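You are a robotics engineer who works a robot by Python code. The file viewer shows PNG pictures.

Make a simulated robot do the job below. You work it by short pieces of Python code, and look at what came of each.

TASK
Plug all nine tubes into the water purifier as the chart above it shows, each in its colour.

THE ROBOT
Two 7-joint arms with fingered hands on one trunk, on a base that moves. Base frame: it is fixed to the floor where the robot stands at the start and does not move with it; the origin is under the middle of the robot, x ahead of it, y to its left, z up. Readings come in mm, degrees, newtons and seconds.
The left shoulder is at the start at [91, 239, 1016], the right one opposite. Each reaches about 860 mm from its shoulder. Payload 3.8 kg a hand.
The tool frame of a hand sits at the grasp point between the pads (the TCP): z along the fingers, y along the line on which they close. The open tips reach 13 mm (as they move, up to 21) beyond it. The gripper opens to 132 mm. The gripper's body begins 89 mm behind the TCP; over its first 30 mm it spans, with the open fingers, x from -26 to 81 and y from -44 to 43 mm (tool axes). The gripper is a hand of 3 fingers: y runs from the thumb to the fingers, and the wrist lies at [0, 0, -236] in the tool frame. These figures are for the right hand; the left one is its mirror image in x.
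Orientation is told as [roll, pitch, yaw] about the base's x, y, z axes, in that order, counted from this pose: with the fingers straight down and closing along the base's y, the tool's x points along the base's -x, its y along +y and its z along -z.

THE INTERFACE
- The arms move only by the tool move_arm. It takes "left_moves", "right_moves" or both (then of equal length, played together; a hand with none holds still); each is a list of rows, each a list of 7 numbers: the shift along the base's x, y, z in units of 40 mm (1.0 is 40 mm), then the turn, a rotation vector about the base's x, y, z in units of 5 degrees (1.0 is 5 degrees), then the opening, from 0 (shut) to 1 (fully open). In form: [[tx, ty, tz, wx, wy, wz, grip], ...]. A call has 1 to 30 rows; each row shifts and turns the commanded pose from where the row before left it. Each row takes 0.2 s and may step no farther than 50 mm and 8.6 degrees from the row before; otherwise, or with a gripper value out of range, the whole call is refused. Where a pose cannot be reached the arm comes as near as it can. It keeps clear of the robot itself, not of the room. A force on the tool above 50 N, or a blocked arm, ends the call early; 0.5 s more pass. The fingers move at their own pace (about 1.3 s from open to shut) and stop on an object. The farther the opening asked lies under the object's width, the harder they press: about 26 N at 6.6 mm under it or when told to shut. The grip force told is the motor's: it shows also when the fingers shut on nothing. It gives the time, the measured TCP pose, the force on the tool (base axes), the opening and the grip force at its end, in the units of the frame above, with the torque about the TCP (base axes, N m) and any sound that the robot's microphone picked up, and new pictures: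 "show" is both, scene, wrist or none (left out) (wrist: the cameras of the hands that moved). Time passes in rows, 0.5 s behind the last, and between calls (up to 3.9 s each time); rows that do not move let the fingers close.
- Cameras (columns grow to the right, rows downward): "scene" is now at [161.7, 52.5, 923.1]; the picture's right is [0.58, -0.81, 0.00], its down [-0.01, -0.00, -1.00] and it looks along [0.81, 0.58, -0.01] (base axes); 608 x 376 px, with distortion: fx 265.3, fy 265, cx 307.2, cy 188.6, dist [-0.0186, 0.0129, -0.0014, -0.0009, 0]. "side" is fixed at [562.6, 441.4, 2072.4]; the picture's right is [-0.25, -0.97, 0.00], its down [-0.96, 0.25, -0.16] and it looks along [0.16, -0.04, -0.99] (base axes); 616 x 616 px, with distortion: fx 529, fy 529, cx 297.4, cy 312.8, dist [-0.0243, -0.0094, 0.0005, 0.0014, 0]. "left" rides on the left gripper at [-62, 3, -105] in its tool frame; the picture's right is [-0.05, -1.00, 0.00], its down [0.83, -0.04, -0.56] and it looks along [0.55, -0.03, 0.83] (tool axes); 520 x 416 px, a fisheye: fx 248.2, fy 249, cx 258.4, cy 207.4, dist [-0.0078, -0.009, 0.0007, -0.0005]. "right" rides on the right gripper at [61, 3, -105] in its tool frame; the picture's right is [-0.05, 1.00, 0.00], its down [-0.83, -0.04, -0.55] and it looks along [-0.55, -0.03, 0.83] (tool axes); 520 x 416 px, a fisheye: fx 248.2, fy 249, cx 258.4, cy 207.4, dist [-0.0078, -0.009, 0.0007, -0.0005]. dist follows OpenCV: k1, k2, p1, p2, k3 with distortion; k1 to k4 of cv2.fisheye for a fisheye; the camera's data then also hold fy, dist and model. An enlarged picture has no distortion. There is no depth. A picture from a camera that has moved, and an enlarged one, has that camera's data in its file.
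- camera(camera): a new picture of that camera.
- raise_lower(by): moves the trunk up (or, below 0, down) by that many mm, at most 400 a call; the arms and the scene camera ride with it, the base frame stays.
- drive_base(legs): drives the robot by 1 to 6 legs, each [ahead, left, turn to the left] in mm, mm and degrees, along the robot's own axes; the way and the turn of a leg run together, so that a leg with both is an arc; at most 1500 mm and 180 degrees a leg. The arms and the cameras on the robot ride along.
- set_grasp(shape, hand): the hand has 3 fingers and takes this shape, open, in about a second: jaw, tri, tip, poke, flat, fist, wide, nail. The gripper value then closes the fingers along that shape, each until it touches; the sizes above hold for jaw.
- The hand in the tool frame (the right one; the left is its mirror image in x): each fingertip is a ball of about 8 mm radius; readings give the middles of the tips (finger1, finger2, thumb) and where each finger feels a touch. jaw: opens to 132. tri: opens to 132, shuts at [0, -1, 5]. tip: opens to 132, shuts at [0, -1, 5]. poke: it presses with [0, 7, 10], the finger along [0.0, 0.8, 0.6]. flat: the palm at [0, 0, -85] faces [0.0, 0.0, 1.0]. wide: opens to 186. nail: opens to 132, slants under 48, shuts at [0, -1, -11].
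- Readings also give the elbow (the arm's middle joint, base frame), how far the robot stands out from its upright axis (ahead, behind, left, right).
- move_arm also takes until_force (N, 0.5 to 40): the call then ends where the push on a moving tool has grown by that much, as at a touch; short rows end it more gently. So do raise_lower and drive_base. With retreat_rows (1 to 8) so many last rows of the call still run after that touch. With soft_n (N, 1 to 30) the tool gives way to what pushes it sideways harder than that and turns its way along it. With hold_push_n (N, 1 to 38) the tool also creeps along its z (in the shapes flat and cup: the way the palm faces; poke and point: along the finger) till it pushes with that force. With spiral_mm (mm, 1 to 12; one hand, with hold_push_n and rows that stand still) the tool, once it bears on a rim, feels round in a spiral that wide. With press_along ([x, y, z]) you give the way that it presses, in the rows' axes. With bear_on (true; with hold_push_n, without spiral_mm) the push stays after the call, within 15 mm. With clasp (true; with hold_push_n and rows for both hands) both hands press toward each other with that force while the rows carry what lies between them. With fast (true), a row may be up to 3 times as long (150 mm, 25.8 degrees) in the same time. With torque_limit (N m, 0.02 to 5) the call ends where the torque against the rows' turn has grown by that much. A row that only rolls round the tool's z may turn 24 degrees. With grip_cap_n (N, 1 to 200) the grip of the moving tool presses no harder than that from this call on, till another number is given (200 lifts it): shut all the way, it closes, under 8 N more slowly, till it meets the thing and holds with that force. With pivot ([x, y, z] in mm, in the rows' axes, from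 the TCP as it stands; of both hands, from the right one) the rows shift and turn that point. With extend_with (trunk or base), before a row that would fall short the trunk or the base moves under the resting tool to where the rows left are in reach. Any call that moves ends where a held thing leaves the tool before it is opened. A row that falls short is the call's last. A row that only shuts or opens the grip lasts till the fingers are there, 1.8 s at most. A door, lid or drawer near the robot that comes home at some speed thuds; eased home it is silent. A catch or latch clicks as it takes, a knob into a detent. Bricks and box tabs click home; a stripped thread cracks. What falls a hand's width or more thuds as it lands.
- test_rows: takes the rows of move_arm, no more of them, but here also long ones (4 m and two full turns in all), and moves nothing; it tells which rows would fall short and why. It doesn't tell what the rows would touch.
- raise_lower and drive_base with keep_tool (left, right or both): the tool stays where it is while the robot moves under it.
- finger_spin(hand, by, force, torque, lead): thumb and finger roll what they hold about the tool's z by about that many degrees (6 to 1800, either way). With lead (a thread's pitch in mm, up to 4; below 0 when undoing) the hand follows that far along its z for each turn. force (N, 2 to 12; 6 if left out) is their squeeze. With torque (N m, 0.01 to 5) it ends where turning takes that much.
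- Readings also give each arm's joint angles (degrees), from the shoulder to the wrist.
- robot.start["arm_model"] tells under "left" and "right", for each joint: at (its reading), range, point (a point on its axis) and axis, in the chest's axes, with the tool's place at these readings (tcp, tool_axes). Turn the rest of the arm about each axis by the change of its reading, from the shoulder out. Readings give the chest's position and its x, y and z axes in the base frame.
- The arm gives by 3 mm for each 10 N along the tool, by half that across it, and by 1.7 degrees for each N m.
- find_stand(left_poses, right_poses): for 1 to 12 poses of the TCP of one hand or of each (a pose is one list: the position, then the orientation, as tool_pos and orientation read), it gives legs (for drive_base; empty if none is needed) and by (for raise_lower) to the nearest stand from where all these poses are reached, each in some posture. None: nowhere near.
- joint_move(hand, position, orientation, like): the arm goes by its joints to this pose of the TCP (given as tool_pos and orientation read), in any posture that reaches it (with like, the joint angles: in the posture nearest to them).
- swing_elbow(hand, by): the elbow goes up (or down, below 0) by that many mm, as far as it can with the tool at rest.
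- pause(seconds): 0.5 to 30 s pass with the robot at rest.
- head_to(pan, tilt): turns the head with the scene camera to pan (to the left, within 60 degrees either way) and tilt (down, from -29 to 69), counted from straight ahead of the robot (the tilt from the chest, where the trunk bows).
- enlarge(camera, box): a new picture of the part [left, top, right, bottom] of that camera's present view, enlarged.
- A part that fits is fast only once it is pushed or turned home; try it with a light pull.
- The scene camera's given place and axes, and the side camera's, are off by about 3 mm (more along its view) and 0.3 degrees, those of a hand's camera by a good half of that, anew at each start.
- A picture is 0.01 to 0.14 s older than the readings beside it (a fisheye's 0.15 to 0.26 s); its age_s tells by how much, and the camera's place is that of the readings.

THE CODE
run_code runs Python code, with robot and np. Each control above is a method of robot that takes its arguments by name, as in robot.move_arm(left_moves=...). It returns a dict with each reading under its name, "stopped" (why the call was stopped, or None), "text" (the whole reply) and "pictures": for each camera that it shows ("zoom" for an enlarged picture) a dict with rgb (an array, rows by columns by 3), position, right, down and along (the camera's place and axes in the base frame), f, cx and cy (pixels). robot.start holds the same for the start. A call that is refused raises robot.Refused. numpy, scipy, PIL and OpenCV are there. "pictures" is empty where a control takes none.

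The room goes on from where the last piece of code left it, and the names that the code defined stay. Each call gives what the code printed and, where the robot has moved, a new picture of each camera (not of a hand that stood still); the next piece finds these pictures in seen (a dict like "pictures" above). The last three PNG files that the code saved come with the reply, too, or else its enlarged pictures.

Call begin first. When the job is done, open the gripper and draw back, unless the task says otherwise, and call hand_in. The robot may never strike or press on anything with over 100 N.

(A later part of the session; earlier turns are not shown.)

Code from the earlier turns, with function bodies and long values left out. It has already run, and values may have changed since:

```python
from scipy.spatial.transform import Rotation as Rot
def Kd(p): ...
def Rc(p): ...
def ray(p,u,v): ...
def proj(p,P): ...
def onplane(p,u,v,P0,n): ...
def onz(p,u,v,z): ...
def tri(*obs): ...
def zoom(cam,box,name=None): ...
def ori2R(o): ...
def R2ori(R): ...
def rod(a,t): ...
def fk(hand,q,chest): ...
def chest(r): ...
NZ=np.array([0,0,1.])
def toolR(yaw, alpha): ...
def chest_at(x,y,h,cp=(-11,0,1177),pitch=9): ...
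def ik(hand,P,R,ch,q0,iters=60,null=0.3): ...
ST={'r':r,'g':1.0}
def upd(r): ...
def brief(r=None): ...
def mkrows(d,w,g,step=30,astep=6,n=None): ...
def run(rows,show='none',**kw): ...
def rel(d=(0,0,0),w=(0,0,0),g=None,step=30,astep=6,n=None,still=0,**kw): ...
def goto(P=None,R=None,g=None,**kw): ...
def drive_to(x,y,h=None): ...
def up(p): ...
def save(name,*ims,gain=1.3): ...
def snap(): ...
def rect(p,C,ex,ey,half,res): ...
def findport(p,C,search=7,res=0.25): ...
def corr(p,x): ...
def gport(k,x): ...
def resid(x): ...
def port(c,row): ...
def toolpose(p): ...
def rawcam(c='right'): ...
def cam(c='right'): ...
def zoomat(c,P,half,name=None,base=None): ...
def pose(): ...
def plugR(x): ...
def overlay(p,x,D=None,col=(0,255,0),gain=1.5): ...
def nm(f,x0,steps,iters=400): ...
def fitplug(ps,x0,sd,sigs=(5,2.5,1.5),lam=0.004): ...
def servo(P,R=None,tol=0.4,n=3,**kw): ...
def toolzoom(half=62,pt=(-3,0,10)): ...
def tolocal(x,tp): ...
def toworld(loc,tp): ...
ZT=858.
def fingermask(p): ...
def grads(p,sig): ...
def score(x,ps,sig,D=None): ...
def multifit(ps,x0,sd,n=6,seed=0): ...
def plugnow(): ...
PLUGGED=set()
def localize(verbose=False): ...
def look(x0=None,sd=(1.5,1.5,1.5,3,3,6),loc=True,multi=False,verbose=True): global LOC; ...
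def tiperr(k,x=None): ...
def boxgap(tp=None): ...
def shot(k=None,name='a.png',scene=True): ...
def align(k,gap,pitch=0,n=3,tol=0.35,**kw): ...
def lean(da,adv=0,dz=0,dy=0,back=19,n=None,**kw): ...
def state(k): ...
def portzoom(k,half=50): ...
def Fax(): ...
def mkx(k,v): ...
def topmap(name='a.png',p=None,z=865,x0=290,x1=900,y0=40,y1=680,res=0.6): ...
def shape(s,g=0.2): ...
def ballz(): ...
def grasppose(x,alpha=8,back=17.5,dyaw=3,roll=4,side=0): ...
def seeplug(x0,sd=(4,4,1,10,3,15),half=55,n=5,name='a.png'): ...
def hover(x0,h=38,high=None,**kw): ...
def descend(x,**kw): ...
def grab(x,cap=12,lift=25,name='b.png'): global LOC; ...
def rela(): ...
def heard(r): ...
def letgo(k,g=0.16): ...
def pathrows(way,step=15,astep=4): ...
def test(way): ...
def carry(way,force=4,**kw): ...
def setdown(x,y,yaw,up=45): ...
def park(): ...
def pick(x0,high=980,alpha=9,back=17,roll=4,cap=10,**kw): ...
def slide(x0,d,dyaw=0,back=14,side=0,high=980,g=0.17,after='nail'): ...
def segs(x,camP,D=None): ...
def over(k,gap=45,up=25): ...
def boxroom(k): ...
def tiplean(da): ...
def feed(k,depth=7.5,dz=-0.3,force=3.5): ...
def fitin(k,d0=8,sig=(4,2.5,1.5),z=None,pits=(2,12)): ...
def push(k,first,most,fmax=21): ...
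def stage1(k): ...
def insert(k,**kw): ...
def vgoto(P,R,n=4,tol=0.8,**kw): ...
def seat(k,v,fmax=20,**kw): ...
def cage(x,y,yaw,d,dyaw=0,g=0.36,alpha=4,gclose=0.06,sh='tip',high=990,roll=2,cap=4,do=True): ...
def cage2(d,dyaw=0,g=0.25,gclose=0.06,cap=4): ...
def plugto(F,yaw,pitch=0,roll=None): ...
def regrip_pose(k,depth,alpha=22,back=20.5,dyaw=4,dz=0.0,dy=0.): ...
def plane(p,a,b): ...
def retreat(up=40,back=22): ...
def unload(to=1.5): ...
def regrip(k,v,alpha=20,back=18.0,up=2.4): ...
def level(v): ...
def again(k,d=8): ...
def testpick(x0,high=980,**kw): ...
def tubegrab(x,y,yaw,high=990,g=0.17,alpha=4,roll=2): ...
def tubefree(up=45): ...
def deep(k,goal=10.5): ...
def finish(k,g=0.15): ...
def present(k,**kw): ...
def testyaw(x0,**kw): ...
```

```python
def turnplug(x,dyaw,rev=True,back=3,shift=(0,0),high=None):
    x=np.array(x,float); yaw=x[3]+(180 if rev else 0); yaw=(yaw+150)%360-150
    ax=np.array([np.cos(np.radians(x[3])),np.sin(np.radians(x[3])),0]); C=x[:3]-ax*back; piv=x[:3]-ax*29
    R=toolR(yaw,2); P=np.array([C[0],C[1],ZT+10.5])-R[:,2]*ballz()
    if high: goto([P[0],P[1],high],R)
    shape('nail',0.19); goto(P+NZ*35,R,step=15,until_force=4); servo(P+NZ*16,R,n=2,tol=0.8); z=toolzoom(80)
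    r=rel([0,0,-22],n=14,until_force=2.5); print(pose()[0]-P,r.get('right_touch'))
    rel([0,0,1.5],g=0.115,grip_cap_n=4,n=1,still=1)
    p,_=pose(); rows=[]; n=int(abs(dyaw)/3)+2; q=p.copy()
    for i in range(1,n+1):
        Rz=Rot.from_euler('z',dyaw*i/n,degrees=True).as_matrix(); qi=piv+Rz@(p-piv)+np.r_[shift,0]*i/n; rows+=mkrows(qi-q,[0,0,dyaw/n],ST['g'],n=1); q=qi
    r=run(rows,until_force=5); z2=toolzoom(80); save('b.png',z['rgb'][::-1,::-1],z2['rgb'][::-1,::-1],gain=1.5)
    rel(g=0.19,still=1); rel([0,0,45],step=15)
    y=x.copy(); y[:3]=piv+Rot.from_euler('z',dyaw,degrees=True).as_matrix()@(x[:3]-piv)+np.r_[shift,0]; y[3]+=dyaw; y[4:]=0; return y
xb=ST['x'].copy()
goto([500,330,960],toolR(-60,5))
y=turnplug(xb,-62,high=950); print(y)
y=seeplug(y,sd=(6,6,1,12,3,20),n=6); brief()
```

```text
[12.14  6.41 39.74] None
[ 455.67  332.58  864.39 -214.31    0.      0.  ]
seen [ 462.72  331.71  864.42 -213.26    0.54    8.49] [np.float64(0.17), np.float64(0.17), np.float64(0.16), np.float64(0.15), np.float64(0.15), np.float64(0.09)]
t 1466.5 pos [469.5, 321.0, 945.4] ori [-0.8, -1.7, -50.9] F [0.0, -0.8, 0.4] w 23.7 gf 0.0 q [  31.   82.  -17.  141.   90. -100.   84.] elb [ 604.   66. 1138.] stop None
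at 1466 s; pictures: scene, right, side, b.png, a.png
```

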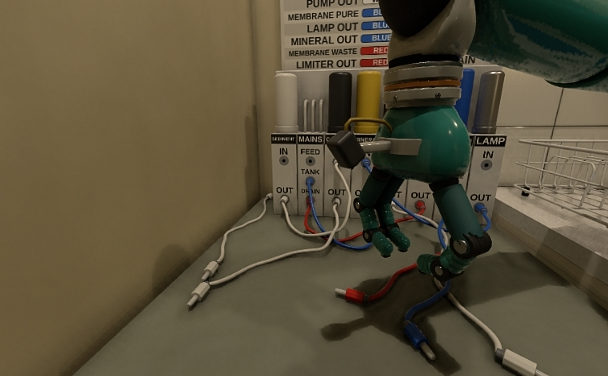

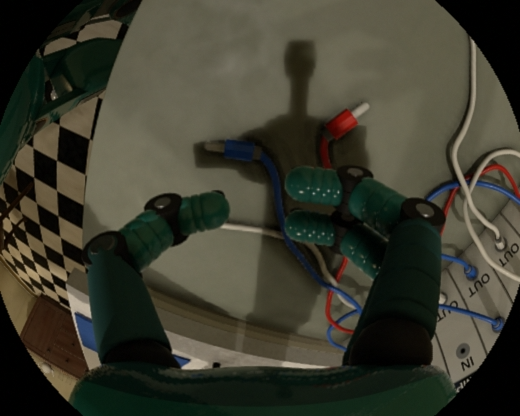

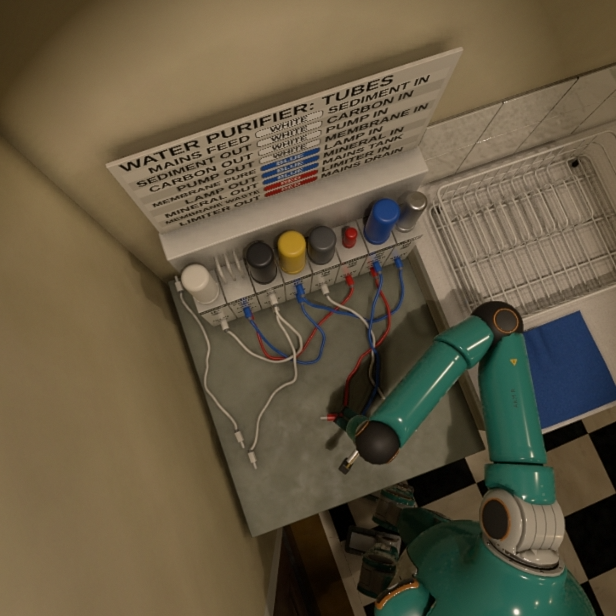

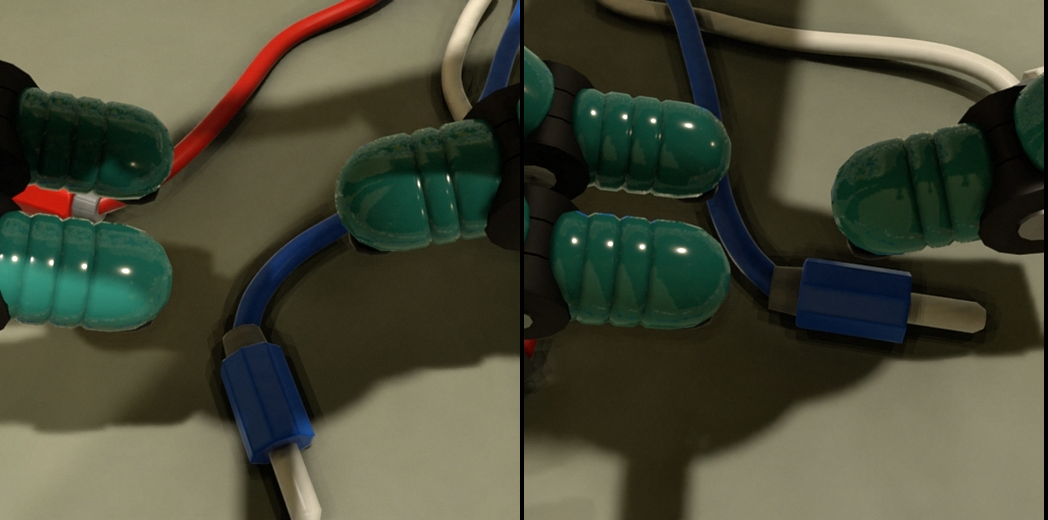

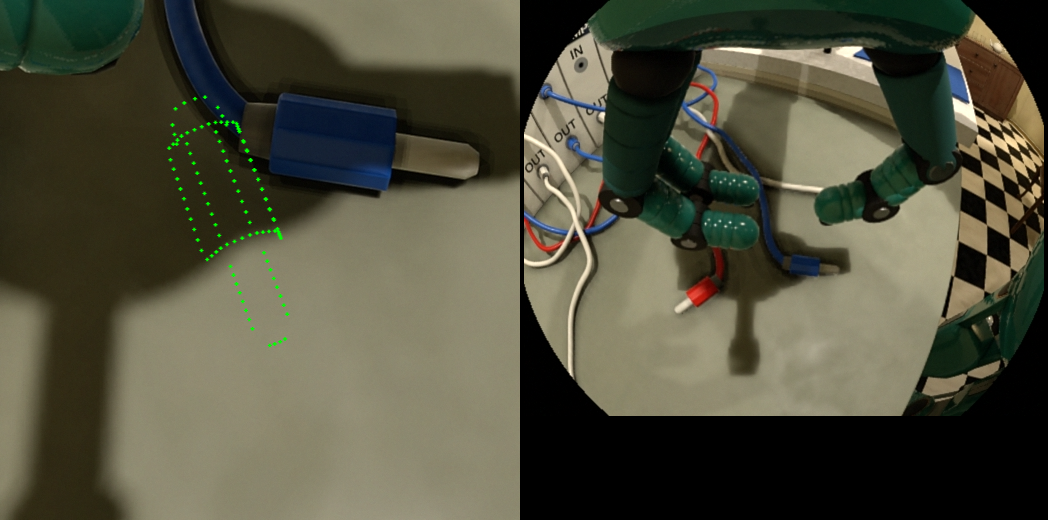

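```python
_run=run
def run(rows,**kw):
    r=_run(rows,**kw)
    for l in r['text'].split('\n'):
        if 'out of reach' in l or 'fall short' in l or 'fell short' in l: print('!!',l)
    return r
goto([540,360,980],toolR(0,0)); brief()
def reach(P,R,via=980):
    p,Rr=pose(); w=np.degrees(Rot.from_matrix(R@Rr.T).as_rotvec())
    rows=[list((np.array([P[0]+20,P[1]+20,via])-p)/40)+list(w/5)+[0.19],[-.5,-.5,(P[2]-via)/40,0,0,0,0.19]]
    return robot.test_rows(right_moves=rows)['text'].split('\n')[0][:200]
for al in (2,-8,-14,-20):
    for yw,C in ((28,[456.6,304]),(-34,[458,331])):
        R=toolR(yw,al); print(al,yw,reach(np.r_[C,ZT+13]-R[:,2]*ballz(),R))
```

```text
t 1468.6 pos [540.9, 362.6, 979.3] ori [0.0, 0.0, -0.1] F [-0.1, 0.3, -0.2] w 23.7 gf 0.1 q [ 38.  85. -18. 125.  93. -99.  19.] elb [ 609.   75. 1162.] stop None
2 28 right hand would fall short: row 2 (row 2: joint 4, 6 at its end (1 is at the shoulder); short by 63.0 mm and 0.0 degrees; another posture of the arm reaches the last pose; with extend_with the robot 
2 -34 every row is in reach
-8 28 every row is in reach
-8 -34 every row is in reach
-14 28 every row is in reach
-14 -34 every row is in reach
-20 28 every row is in reach
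-20 -34 every row is in reach
at 1469 s; pictures: scene, right, side
```

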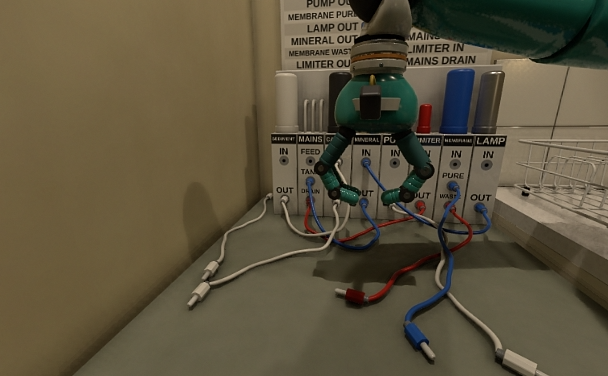

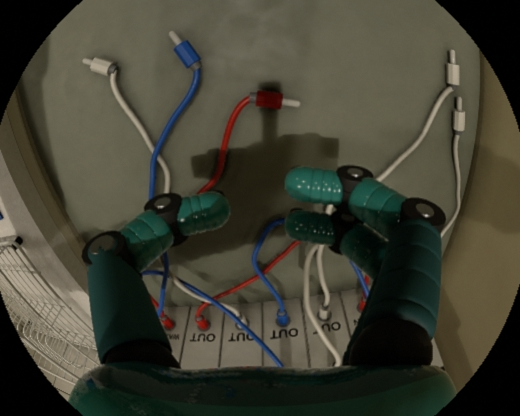

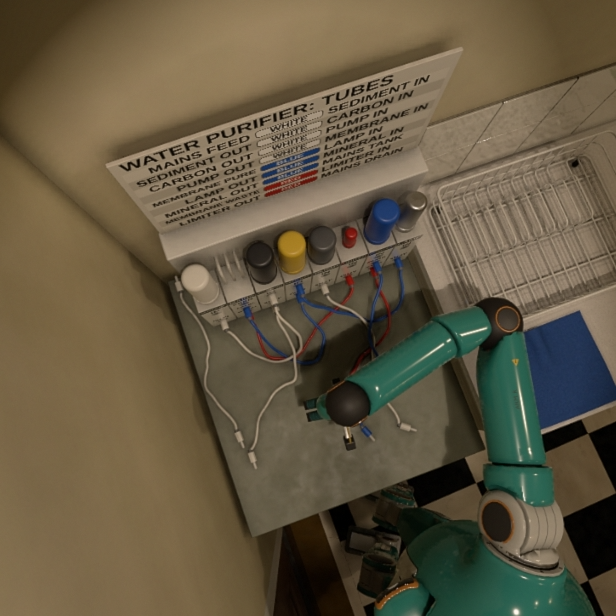

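```python
upd(robot.swing_elbow(hand='right',by=60)); brief()
def turnplug(x,dyaw,rev=True,back=3,shift=(0,0),high=None,alpha=2):
    x=np.array(x,float); yaw=x[3]+(180 if rev else 0); yaw=(yaw+150)%360-150
    ax=np.array([np.cos(np.radians(x[3])),np.sin(np.radians(x[3])),0]); C=x[:3]-ax*back; piv=x[:3]-ax*29
    R=toolR(yaw,alpha); P=np.array([C[0],C[1],ZT+9+14*abs(np.sin(np.radians(alpha)))])-R[:,2]*ballz()
    if high: goto([P[0],P[1],high],R)
    shape('nail',0.19); goto(P+NZ*35,R,step=15,until_force=4); e,ea=servo(P+NZ*16,R,n=2,tol=0.8); z=toolzoom(80)
    if np.linalg.norm(e)>4 or ea>3: print('not there',e,ea); return None
    r=rel([0,0,-22],n=14,until_force=2.5); print(pose()[0]-P,r.get('right_touch'))
    rel([0,0,1.5],g=0.115,grip_cap_n=4,n=1,still=1)
    p,_=pose(); rows=[]; n=int(abs(dyaw)/3)+2; q=p.copy()
    for i in range(1,n+1):
        Rz=Rot.from_euler('z',dyaw*i/n,degrees=True).as_matrix(); qi=piv+Rz@(p-piv)+np.r_[shift,0]*i/n; rows+=mkrows(qi-q,[0,0,dyaw/n],ST['g'],n=1); q=qi
    r=run(rows,until_force=5); z2=toolzoom(80); save('b.png',z['rgb'][::-1,::-1],z2['rgb'][::-1,::-1],gain=1.5)
    rel(g=0.19,still=1); rel([0,0,45],step=15)
    y=x.copy(); y[:3]=piv+Rot.from_euler('z',dyaw,degrees=True).as_matrix()@(x[:3]-piv)+np.r_[shift,0]; y[3]+=dyaw; y[4:]=0; return y
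y=turnplug(xb,-62,high=950,alpha=-11); print(y); brief()
```

```text
t 1469.7 pos [540.7, 362.5, 979.1] ori [0.0, -0.2, -0.4] F [-0.9, 0.1, 0.6] w 23.7 gf 0.1 q [ 53.  94. -39. 126.  97. -87.  18.] elb [ 600.   72. 1227.] stop None
STOPPED stopped in row 12 (right hand): the force on the tool changed by as much as was asked; the commanded pose now lies on the row's line, as far along as the tool got
[-1.16  2.05  2.4 ] [None, [-16.1, 14.9, -4.0], None]
[ 455.67  332.58  864.39 -214.31    0.      0.  ]
t 1485.6 pos [459.2, 333.5, 905.9] ori [0.0, 10.9, -34.3] F [-0.2, 0.1, -0.2] w 24.1 gf 0.2 q [ 34.  98. -38. 140.  91. -65.  58.] elb [ 595.   39. 1218.] stop None
at 1486 s; pictures: scene, right, side, b.png
```

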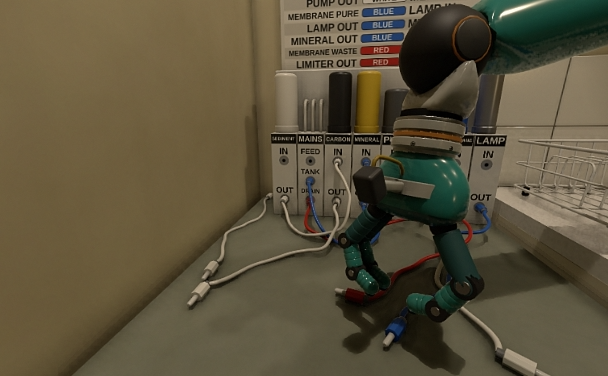

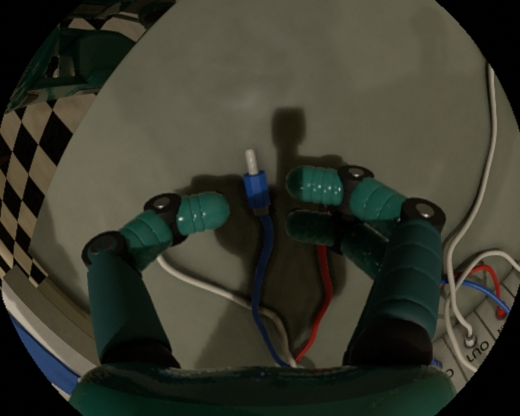

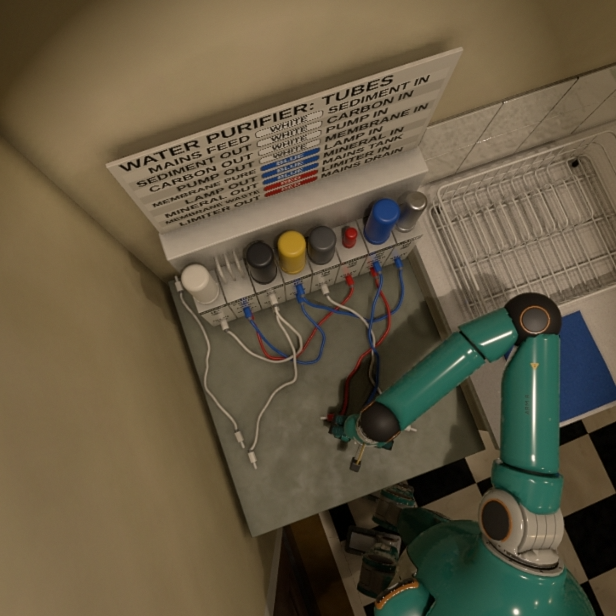

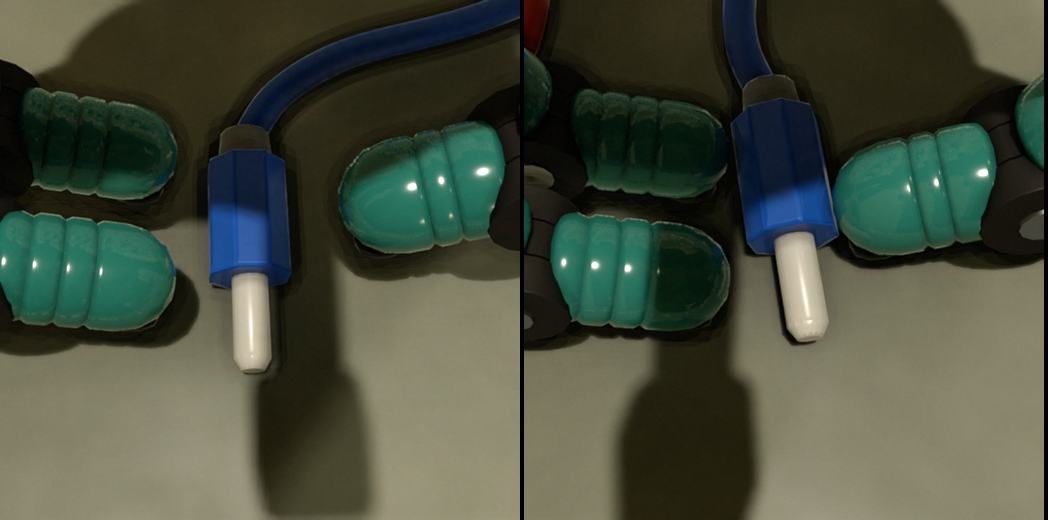

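```python
xb=seeplug([457,329,865,153,0,0],sd=(5,5,1,10,3,20),n=5,name=None)
rel([0,0,40]); goto([520,360,970],toolR(60,8)); 
xr=seeplug([512,387,865,82,0,0],sd=(5,5,1,10,3,20),n=5,half=30)
xb=seeplug(xb,sd=(3,3,1,5,3,20),n=3,half=30,name='b.png'); brief()
```

```text
seen [456.06 331.86 864.71 153.06   1.61   1.05] [np.float64(0.67), np.float64(0.67), np.float64(0.67), np.float64(0.65), np.float64(0.64)]
seen [513.35 383.95 864.99  79.72  -0.37  -2.59] [np.float64(0.65), np.float64(0.65), np.float64(0.64), np.float64(0.64), np.float64(0.64)]
seen [457.4  330.8  863.57 154.2   -0.62   2.48] [np.float64(0.65), np.float64(0.64), np.float64(0.64)]
t 1490.0 pos [521.0, 360.7, 969.6] ori [0.4, -8.1, 59.7] F [0.9, 0.2, 0.7] w 24.1 gf 0.0 q [ 42.  98. -31. 136.  91. -79. -35.] elb [ 597.   45. 1231.] stop None
at 1490 s; pictures: scene, right, side, a.png, b.png
```

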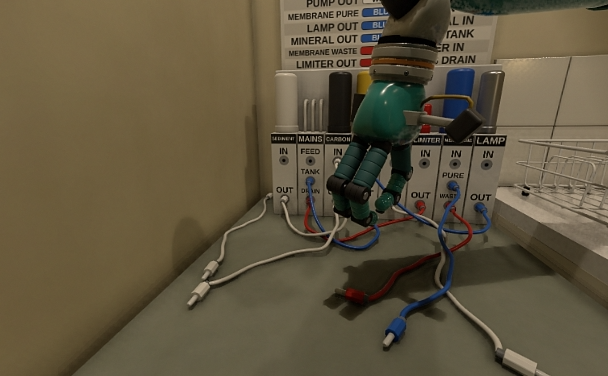

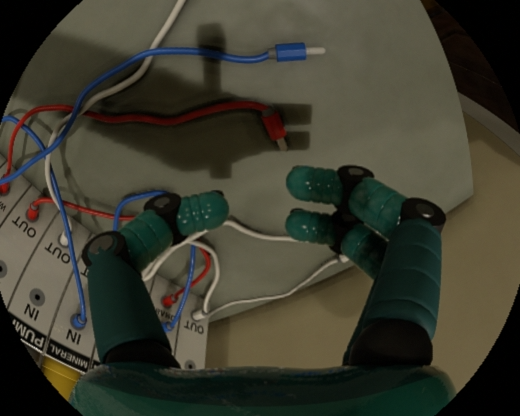

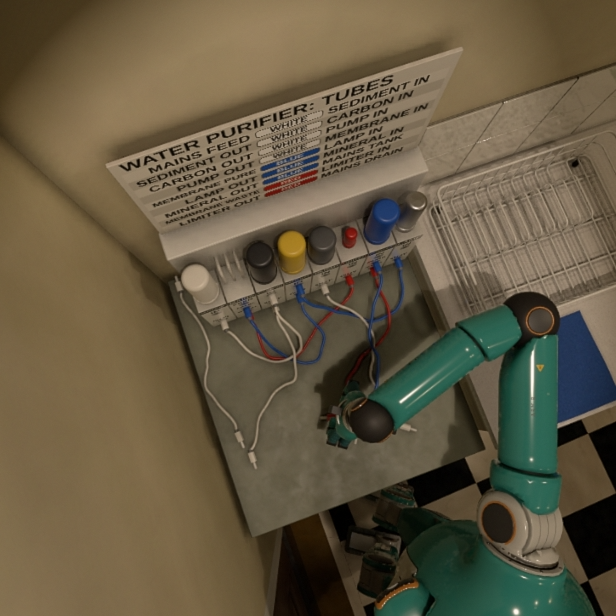

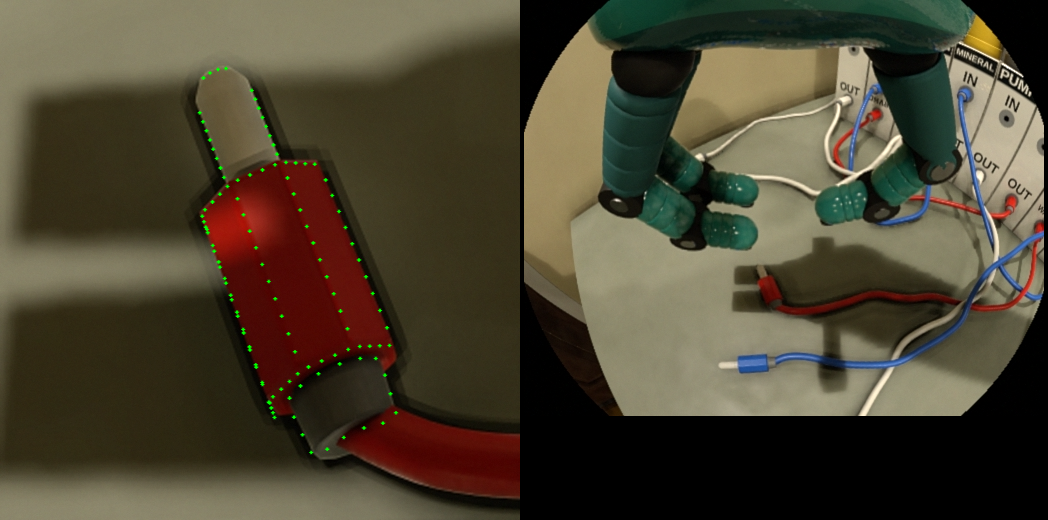

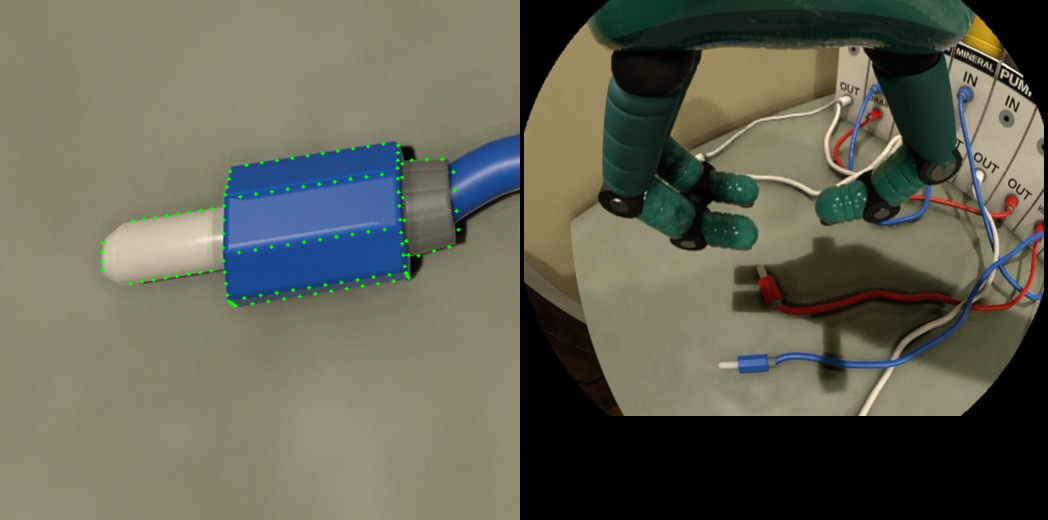

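```python
P,R=grasppose(np.array([457,331,865,154,0,0.]),alpha=11,back=18,roll=4,dyaw=5); print(reach(P,R))
xp=pick([457,331,865,154,0,0],high=950,alpha=11,back=18,roll=4,dyaw=5); brief()
```

```text
every row is in reach
seen [457.54 331.74 864.06 153.35  -0.52   1.01] [np.float64(0.69), np.float64(0.69), np.float64(0.69), np.float64(0.69), np.float64(0.69)]
seen [454.21 331.26 865.8  153.72   1.3    1.3 ] [np.float64(0.63), np.float64(0.63)]
STOPPED stopped in row 5 (right hand): the force on the tool changed by as much as was asked; the commanded pose now lies on the row's line, as far along as the tool got
down: off [ 1.67 -0.04  1.56] None
w 8.9 gf 9.4 [[12.3, 10.1, -12.0], [-12.1, 11.0, -11.3], [0.4, -13.2, -13.1]] [[12.5, 6.2, -9.7], [-11.5, 6.3, -9.1], [0.7, -6.9, -11.0]]
plug [454.78 331.03 865.79 152.53   0.26   4.63] score 0.61 loc [-17.13  -1.69  -3.62] rel alpha 10.7 rel yaw -6.0
w 8.2 [[10.3, 5.5, -11.4], [-11.0, 5.7, -8.9], [0.1, -6.9, -10.7]] None
plug [454.19 331.85 889.03 152.95   0.69   4.16] score 0.6 loc [-16.77  -1.62  -3.61] rel alpha 10.3 rel yaw -5.5
t 1502.6 pos [467.5, 325.2, 882.7] ori [4.1, -11.4, 157.8] F [-0.3, -0.5, 0.3] w 8.2 gf 6.9 q [  32.   93.  -38.  134.   93.  -71. -139.] elb [ 602.   46. 1190.] stop None
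   > right_touch: [[10.3, 5.5, -11.4], [-11.0, 5.7, -8.9], [0.1, -6.9, -10.7]]
at 1503 s; pictures: scene, right, side, a.png, b.png
```

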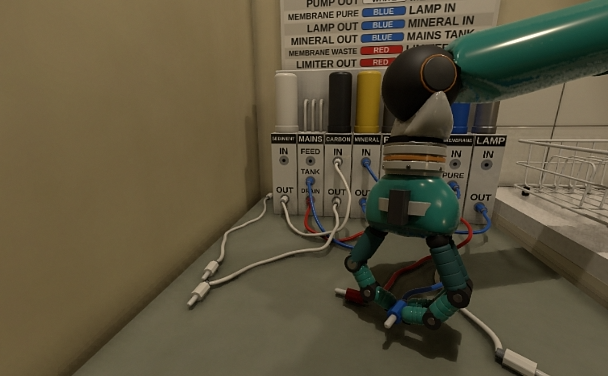

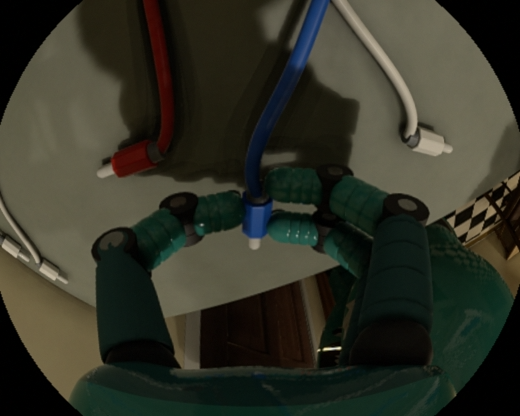

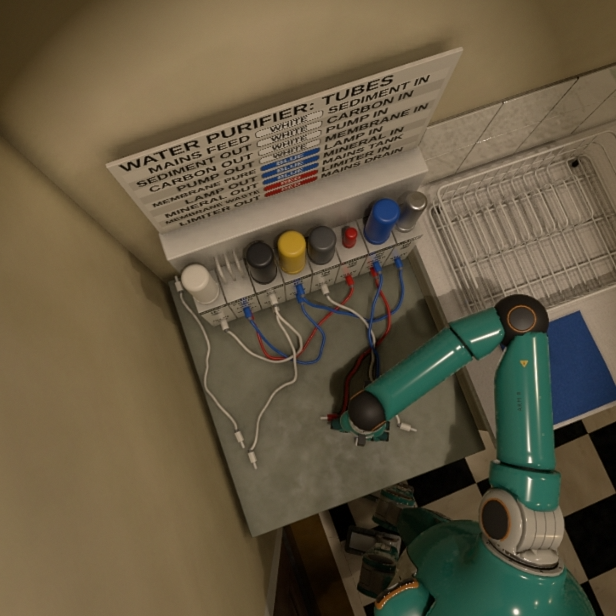

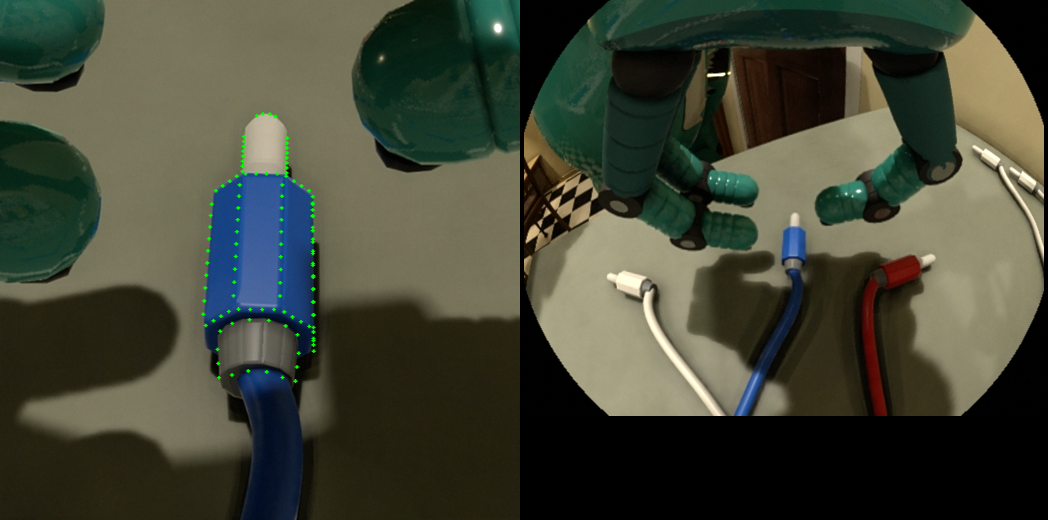

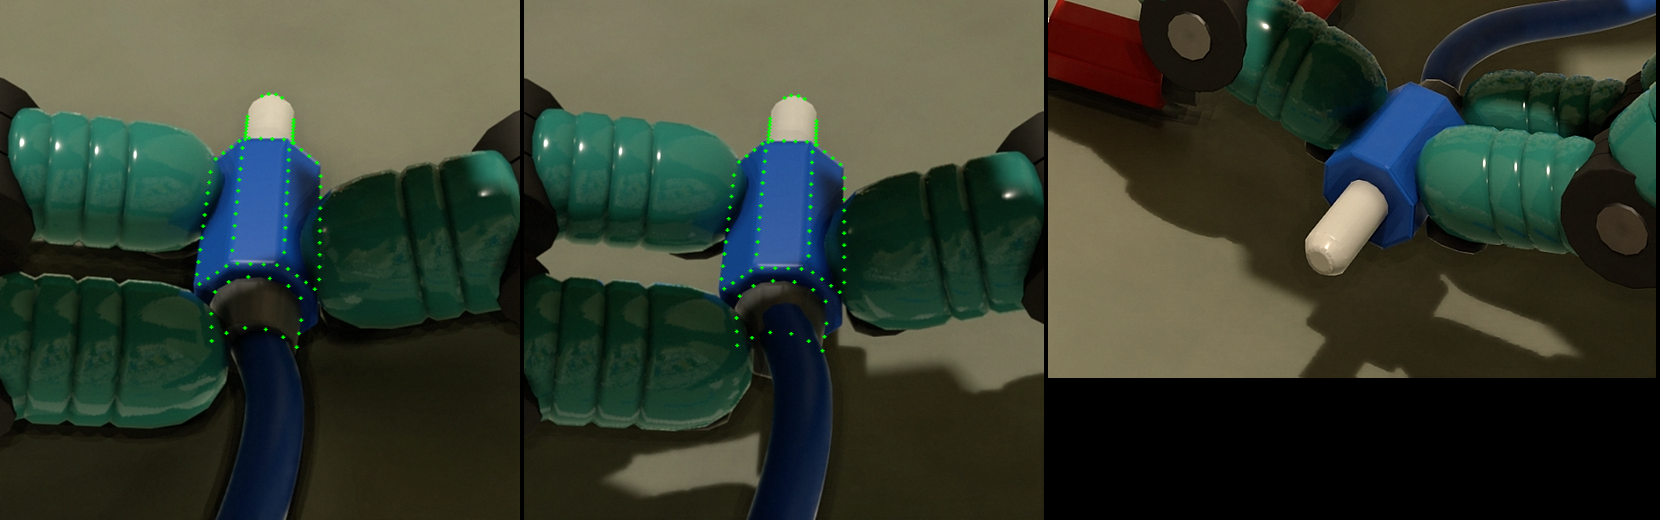

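```python
k=(7,2)
carry([[490,330,930,148],[545,315,985,130],[610,275,1035,95],[680,215,1045,50],[745,150,1030,12],over(k,gap=45,up=20)],step=12)
present(k,want=10); brief()
```

```text
carried to [ 774.15  133.05 1008.95    5.67   -0.09   -0.63] w 7.2 q [ 32. 135. -63. 103. 125. -48. -61.] None
tip [-19.4    0.69  -2.32] yaw,pitch [4.47 1.61] box 22.3 F [-0.5, -0.2, 0.6]
tip [-3.16 -2.3  -0.15] yaw,pitch [5.56 1.22] box 5.4 F [-0.5, -0.6, 0.4]
tip [-2.74  0.13  0.47] yaw,pitch [5.47 1.32] box 5.2 F [-0.1, 0.2, 1.3]
rel 8.7 [-17.58  -1.99  -2.18] 7.2 score 0.64
t 1522.6 pos [784.2, 137.4, 983.8] ori [-1.3, -9.9, 12.3] F [-0.1, 0.2, 1.3] w 7.2 gf 7.4 q [ 31. 129. -61.  97. 123. -50. -62.] elb [ 520.   -2. 1354.] stop None
   > right_touch: [[10.0, 5.4, -9.8], [-10.6, 5.2, -9.4], [-1.3, -8.2, -9.6]]
at 1523 s; pictures: scene, right, side, a.png
```

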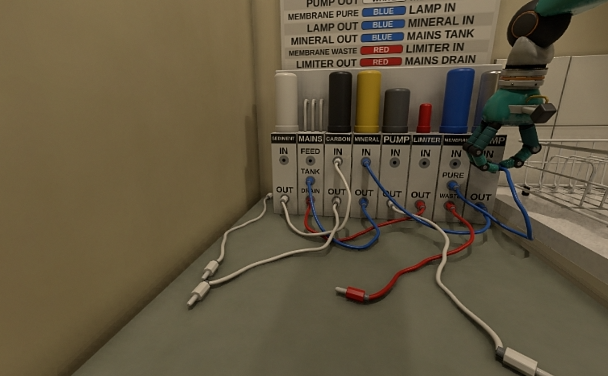

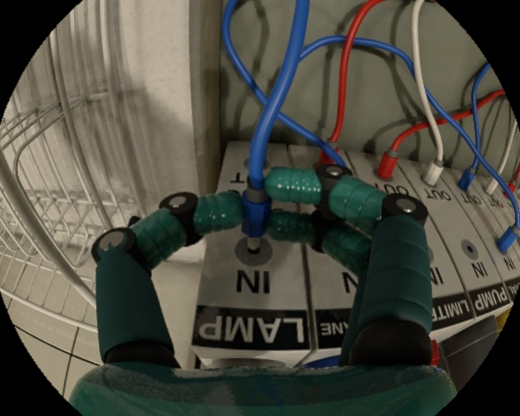

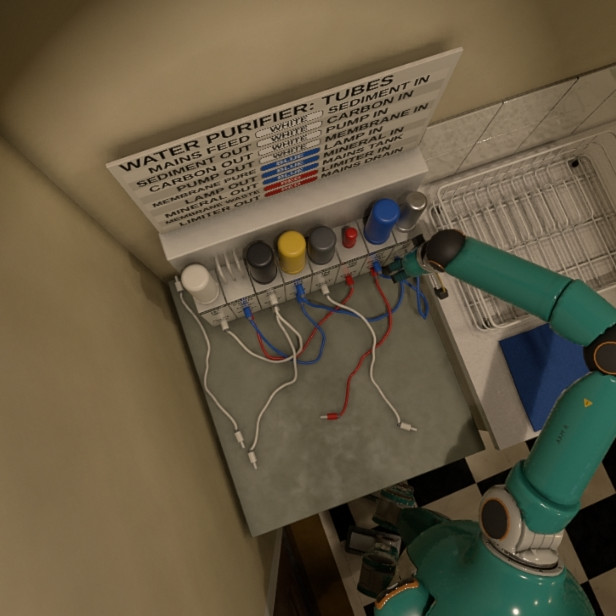

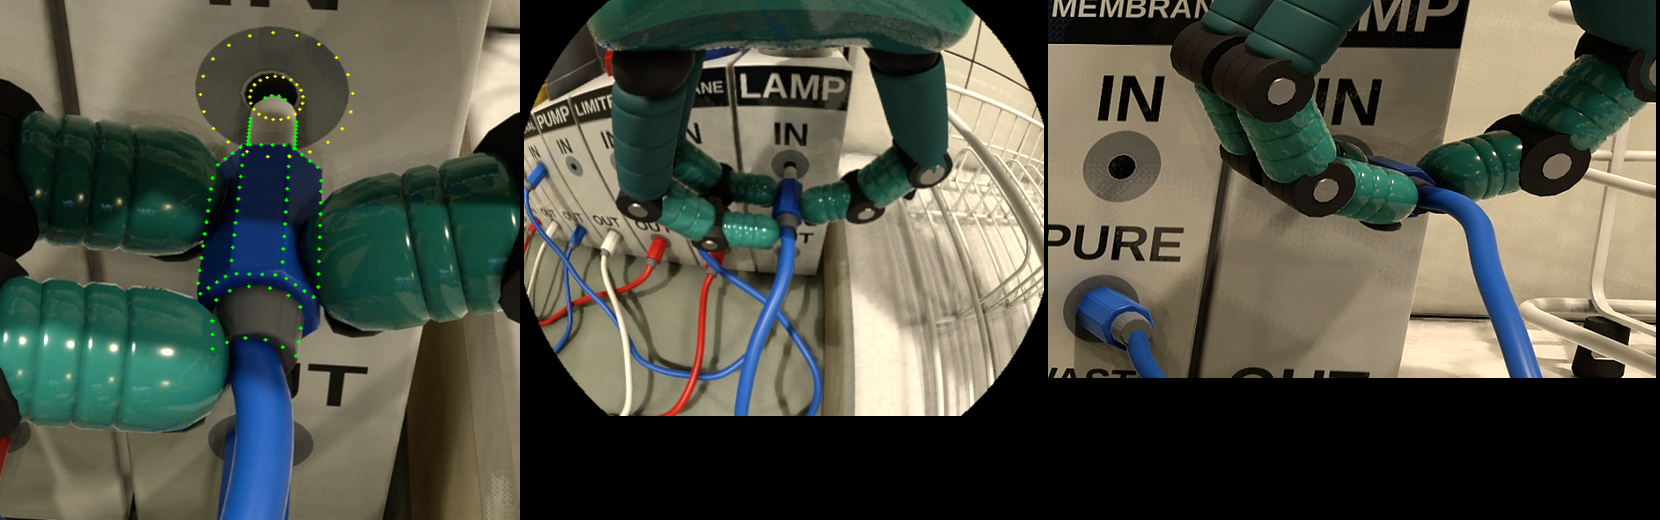

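```python
d=deep(k)
```

```text
tip [ 7.65 -0.53 -0.34] yaw,pitch [4.76 0.48] box -5.3 rel a 9.4 loc [-17.39  -2.44  -1.45] F [-3.59 -0.85 -0.09] w 6.9 gf 10.1 []
tip [11.53 -0.03 -0.26] yaw,pitch [5.73 0.34] box -9.2 rel a 9.5 loc [-17.57  -2.3   -1.54] F [-3.08 -1.43  0.08] w 6.9 gf 10.2 []
[[10.9, 4.6, -10.3], [-8.9, 5.1, -7.1], [-0.7, -7.8, -7.5]]
at 1527 s; pictures: scene, right, side, a.png
```

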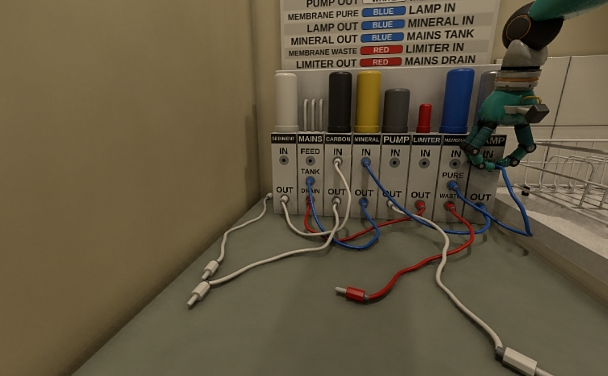

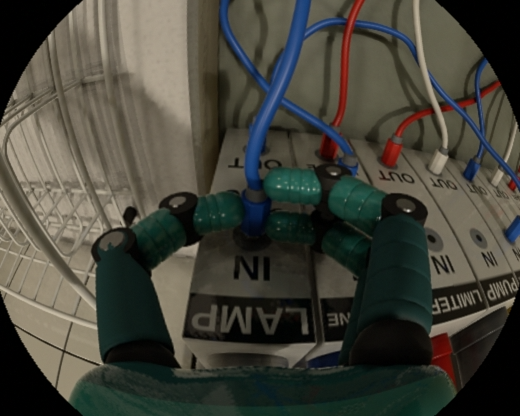

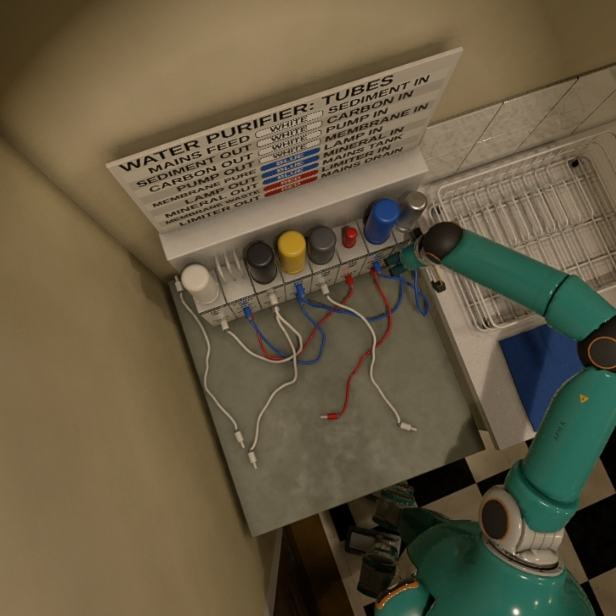

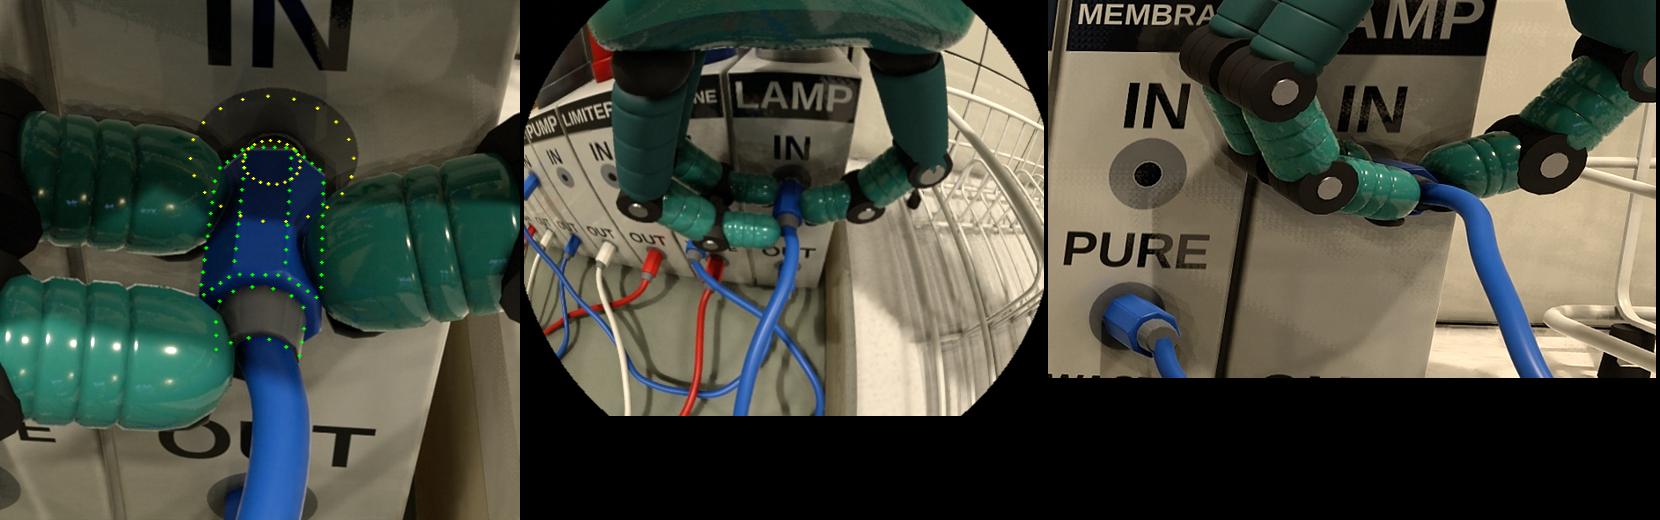

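```python
ok=finish(k); brief()
```

```text
free in port [10.14  4.78  5.72 -2.12 -0.4  -0.  ] 0.62
regrip err [0.62 0.08 0.59]
w 9.1 [[10.4, 3.9, -14.5], [-11.4, 6.0, -10.2], [-0.9, -7.2, -13.3]]
gripped [10.1   6.54  2.07  2.04  0.05 -0.31] 0.56
level [-0.04  0.37  0.6 ] [ 1.97 -0.48  0.48]
9.2 [-9.68 -0.42  0.43] []
10.7 [-11.33  -1.2    1.2 ] []
12.2 [-9.47 -0.6   1.31] ['heard: snap']
home [-12.6   -0.76   0.81] []
pull [ 2.77 -0.36  0.5 ] []
pull [ 6.97 -0.6   0.46] []
final [16.16  4.57 -0.84  0.42  0.48 -0.31] 0.63
True
t 1542.4 pos [804.5, 138.5, 978.3] ori [-0.4, -19.8, 9.7] F [1.19, -0.34, 0.13] w 21.8 gf 0.0 q [ 29. 131. -63. 102. 115. -36. -52.] elb [ 512.    2. 1365.] stop None
at 1542 s; pictures: scene, right, side, a.png, b.png
```

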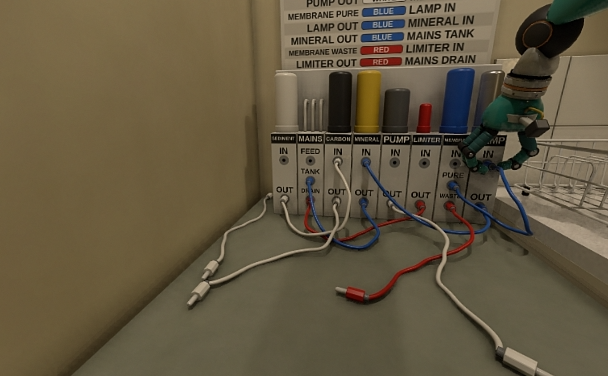

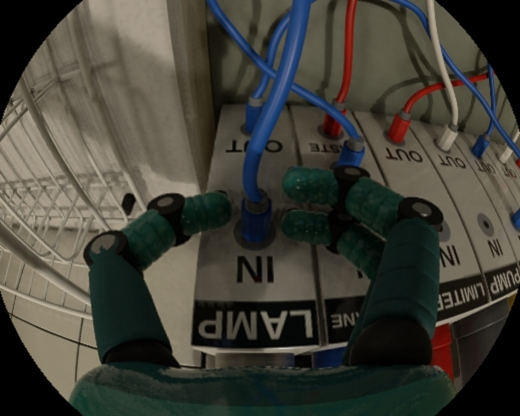

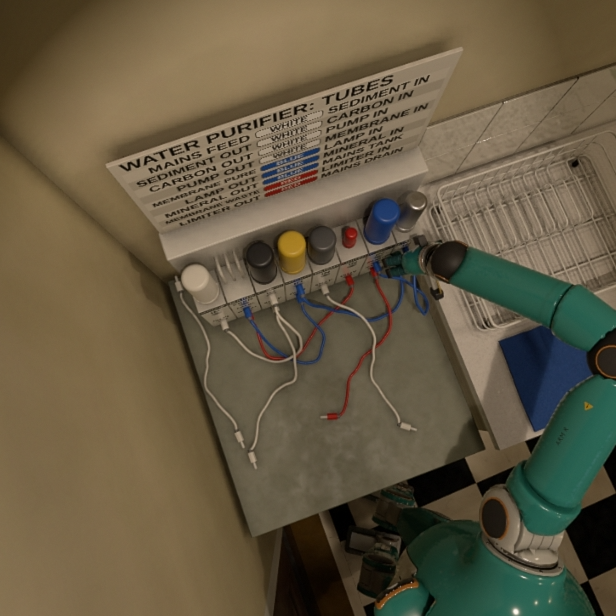

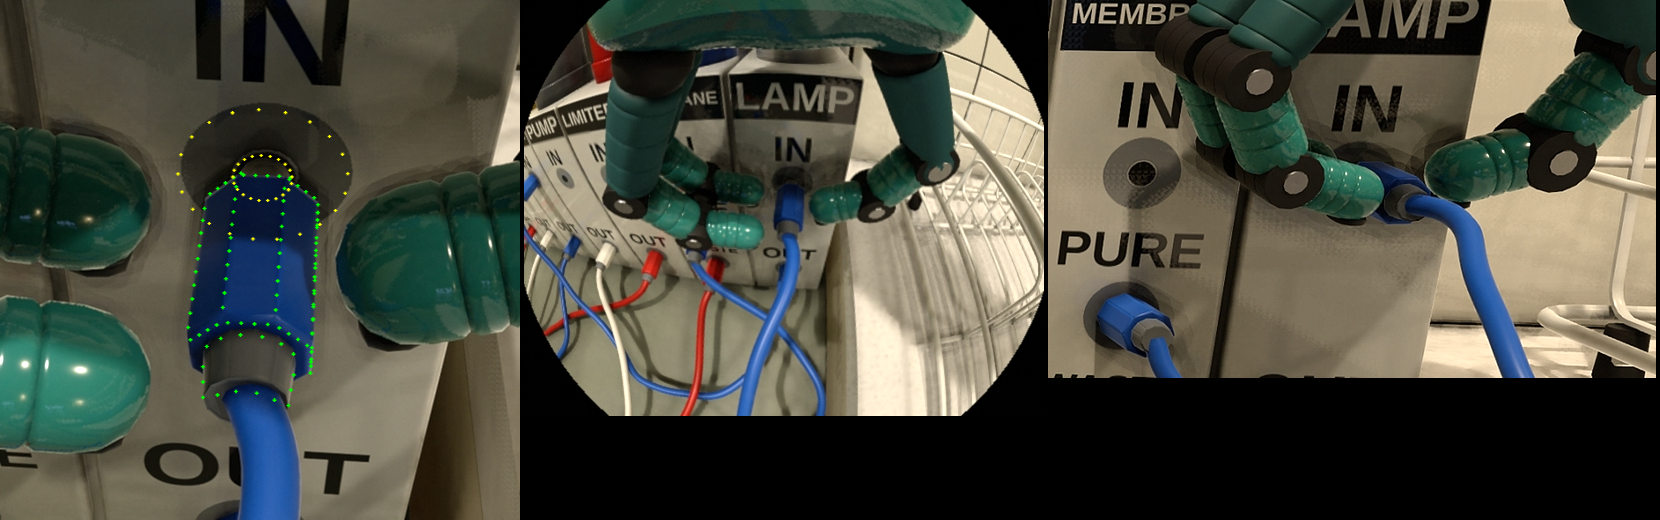

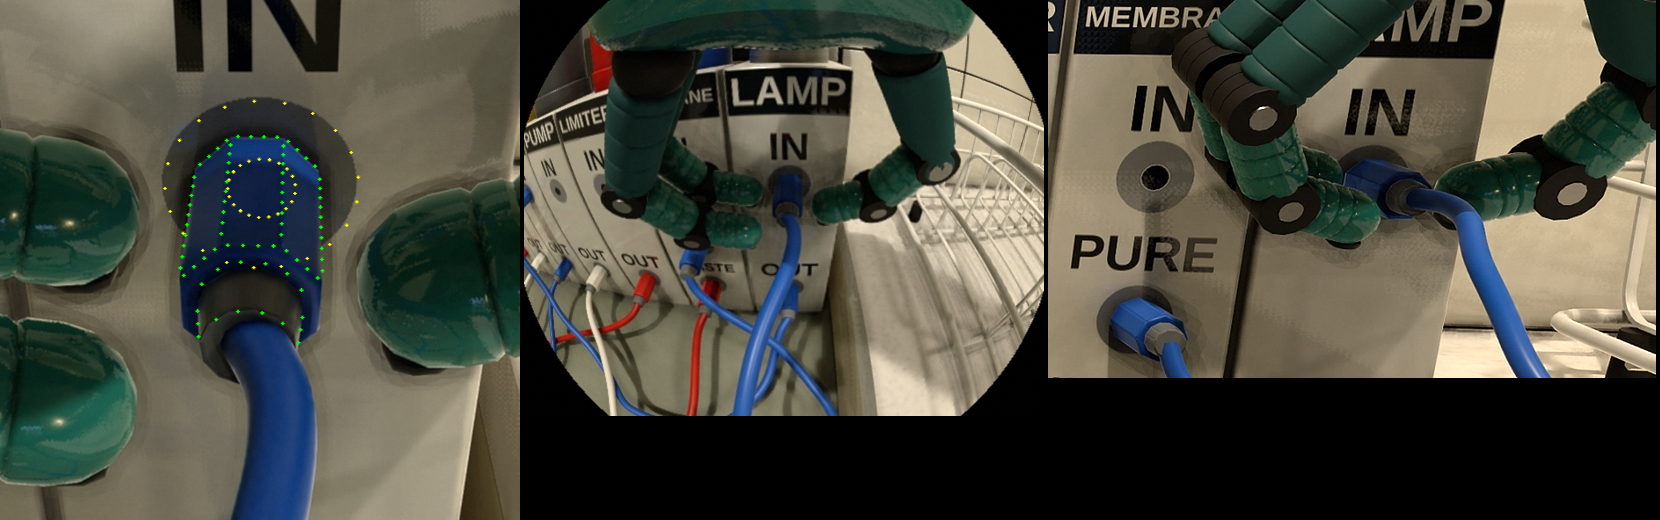

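```python
retreat(); park(); brief(); topmap('c.png'); print(len(PLUGGED))
```

```text
t 1546.0 pos [618.7, 170.6, 1078.7] ori [0.0, -0.1, -9.8] F [0.3, -0.4, -0.4] w 21.8 gf 0.2 q [ 59. 143. -61. 122. 124. -75. -22.] elb [ 446.  -65. 1377.] stop None
13
at 1546 s; pictures: scene, right, side, c.png
```

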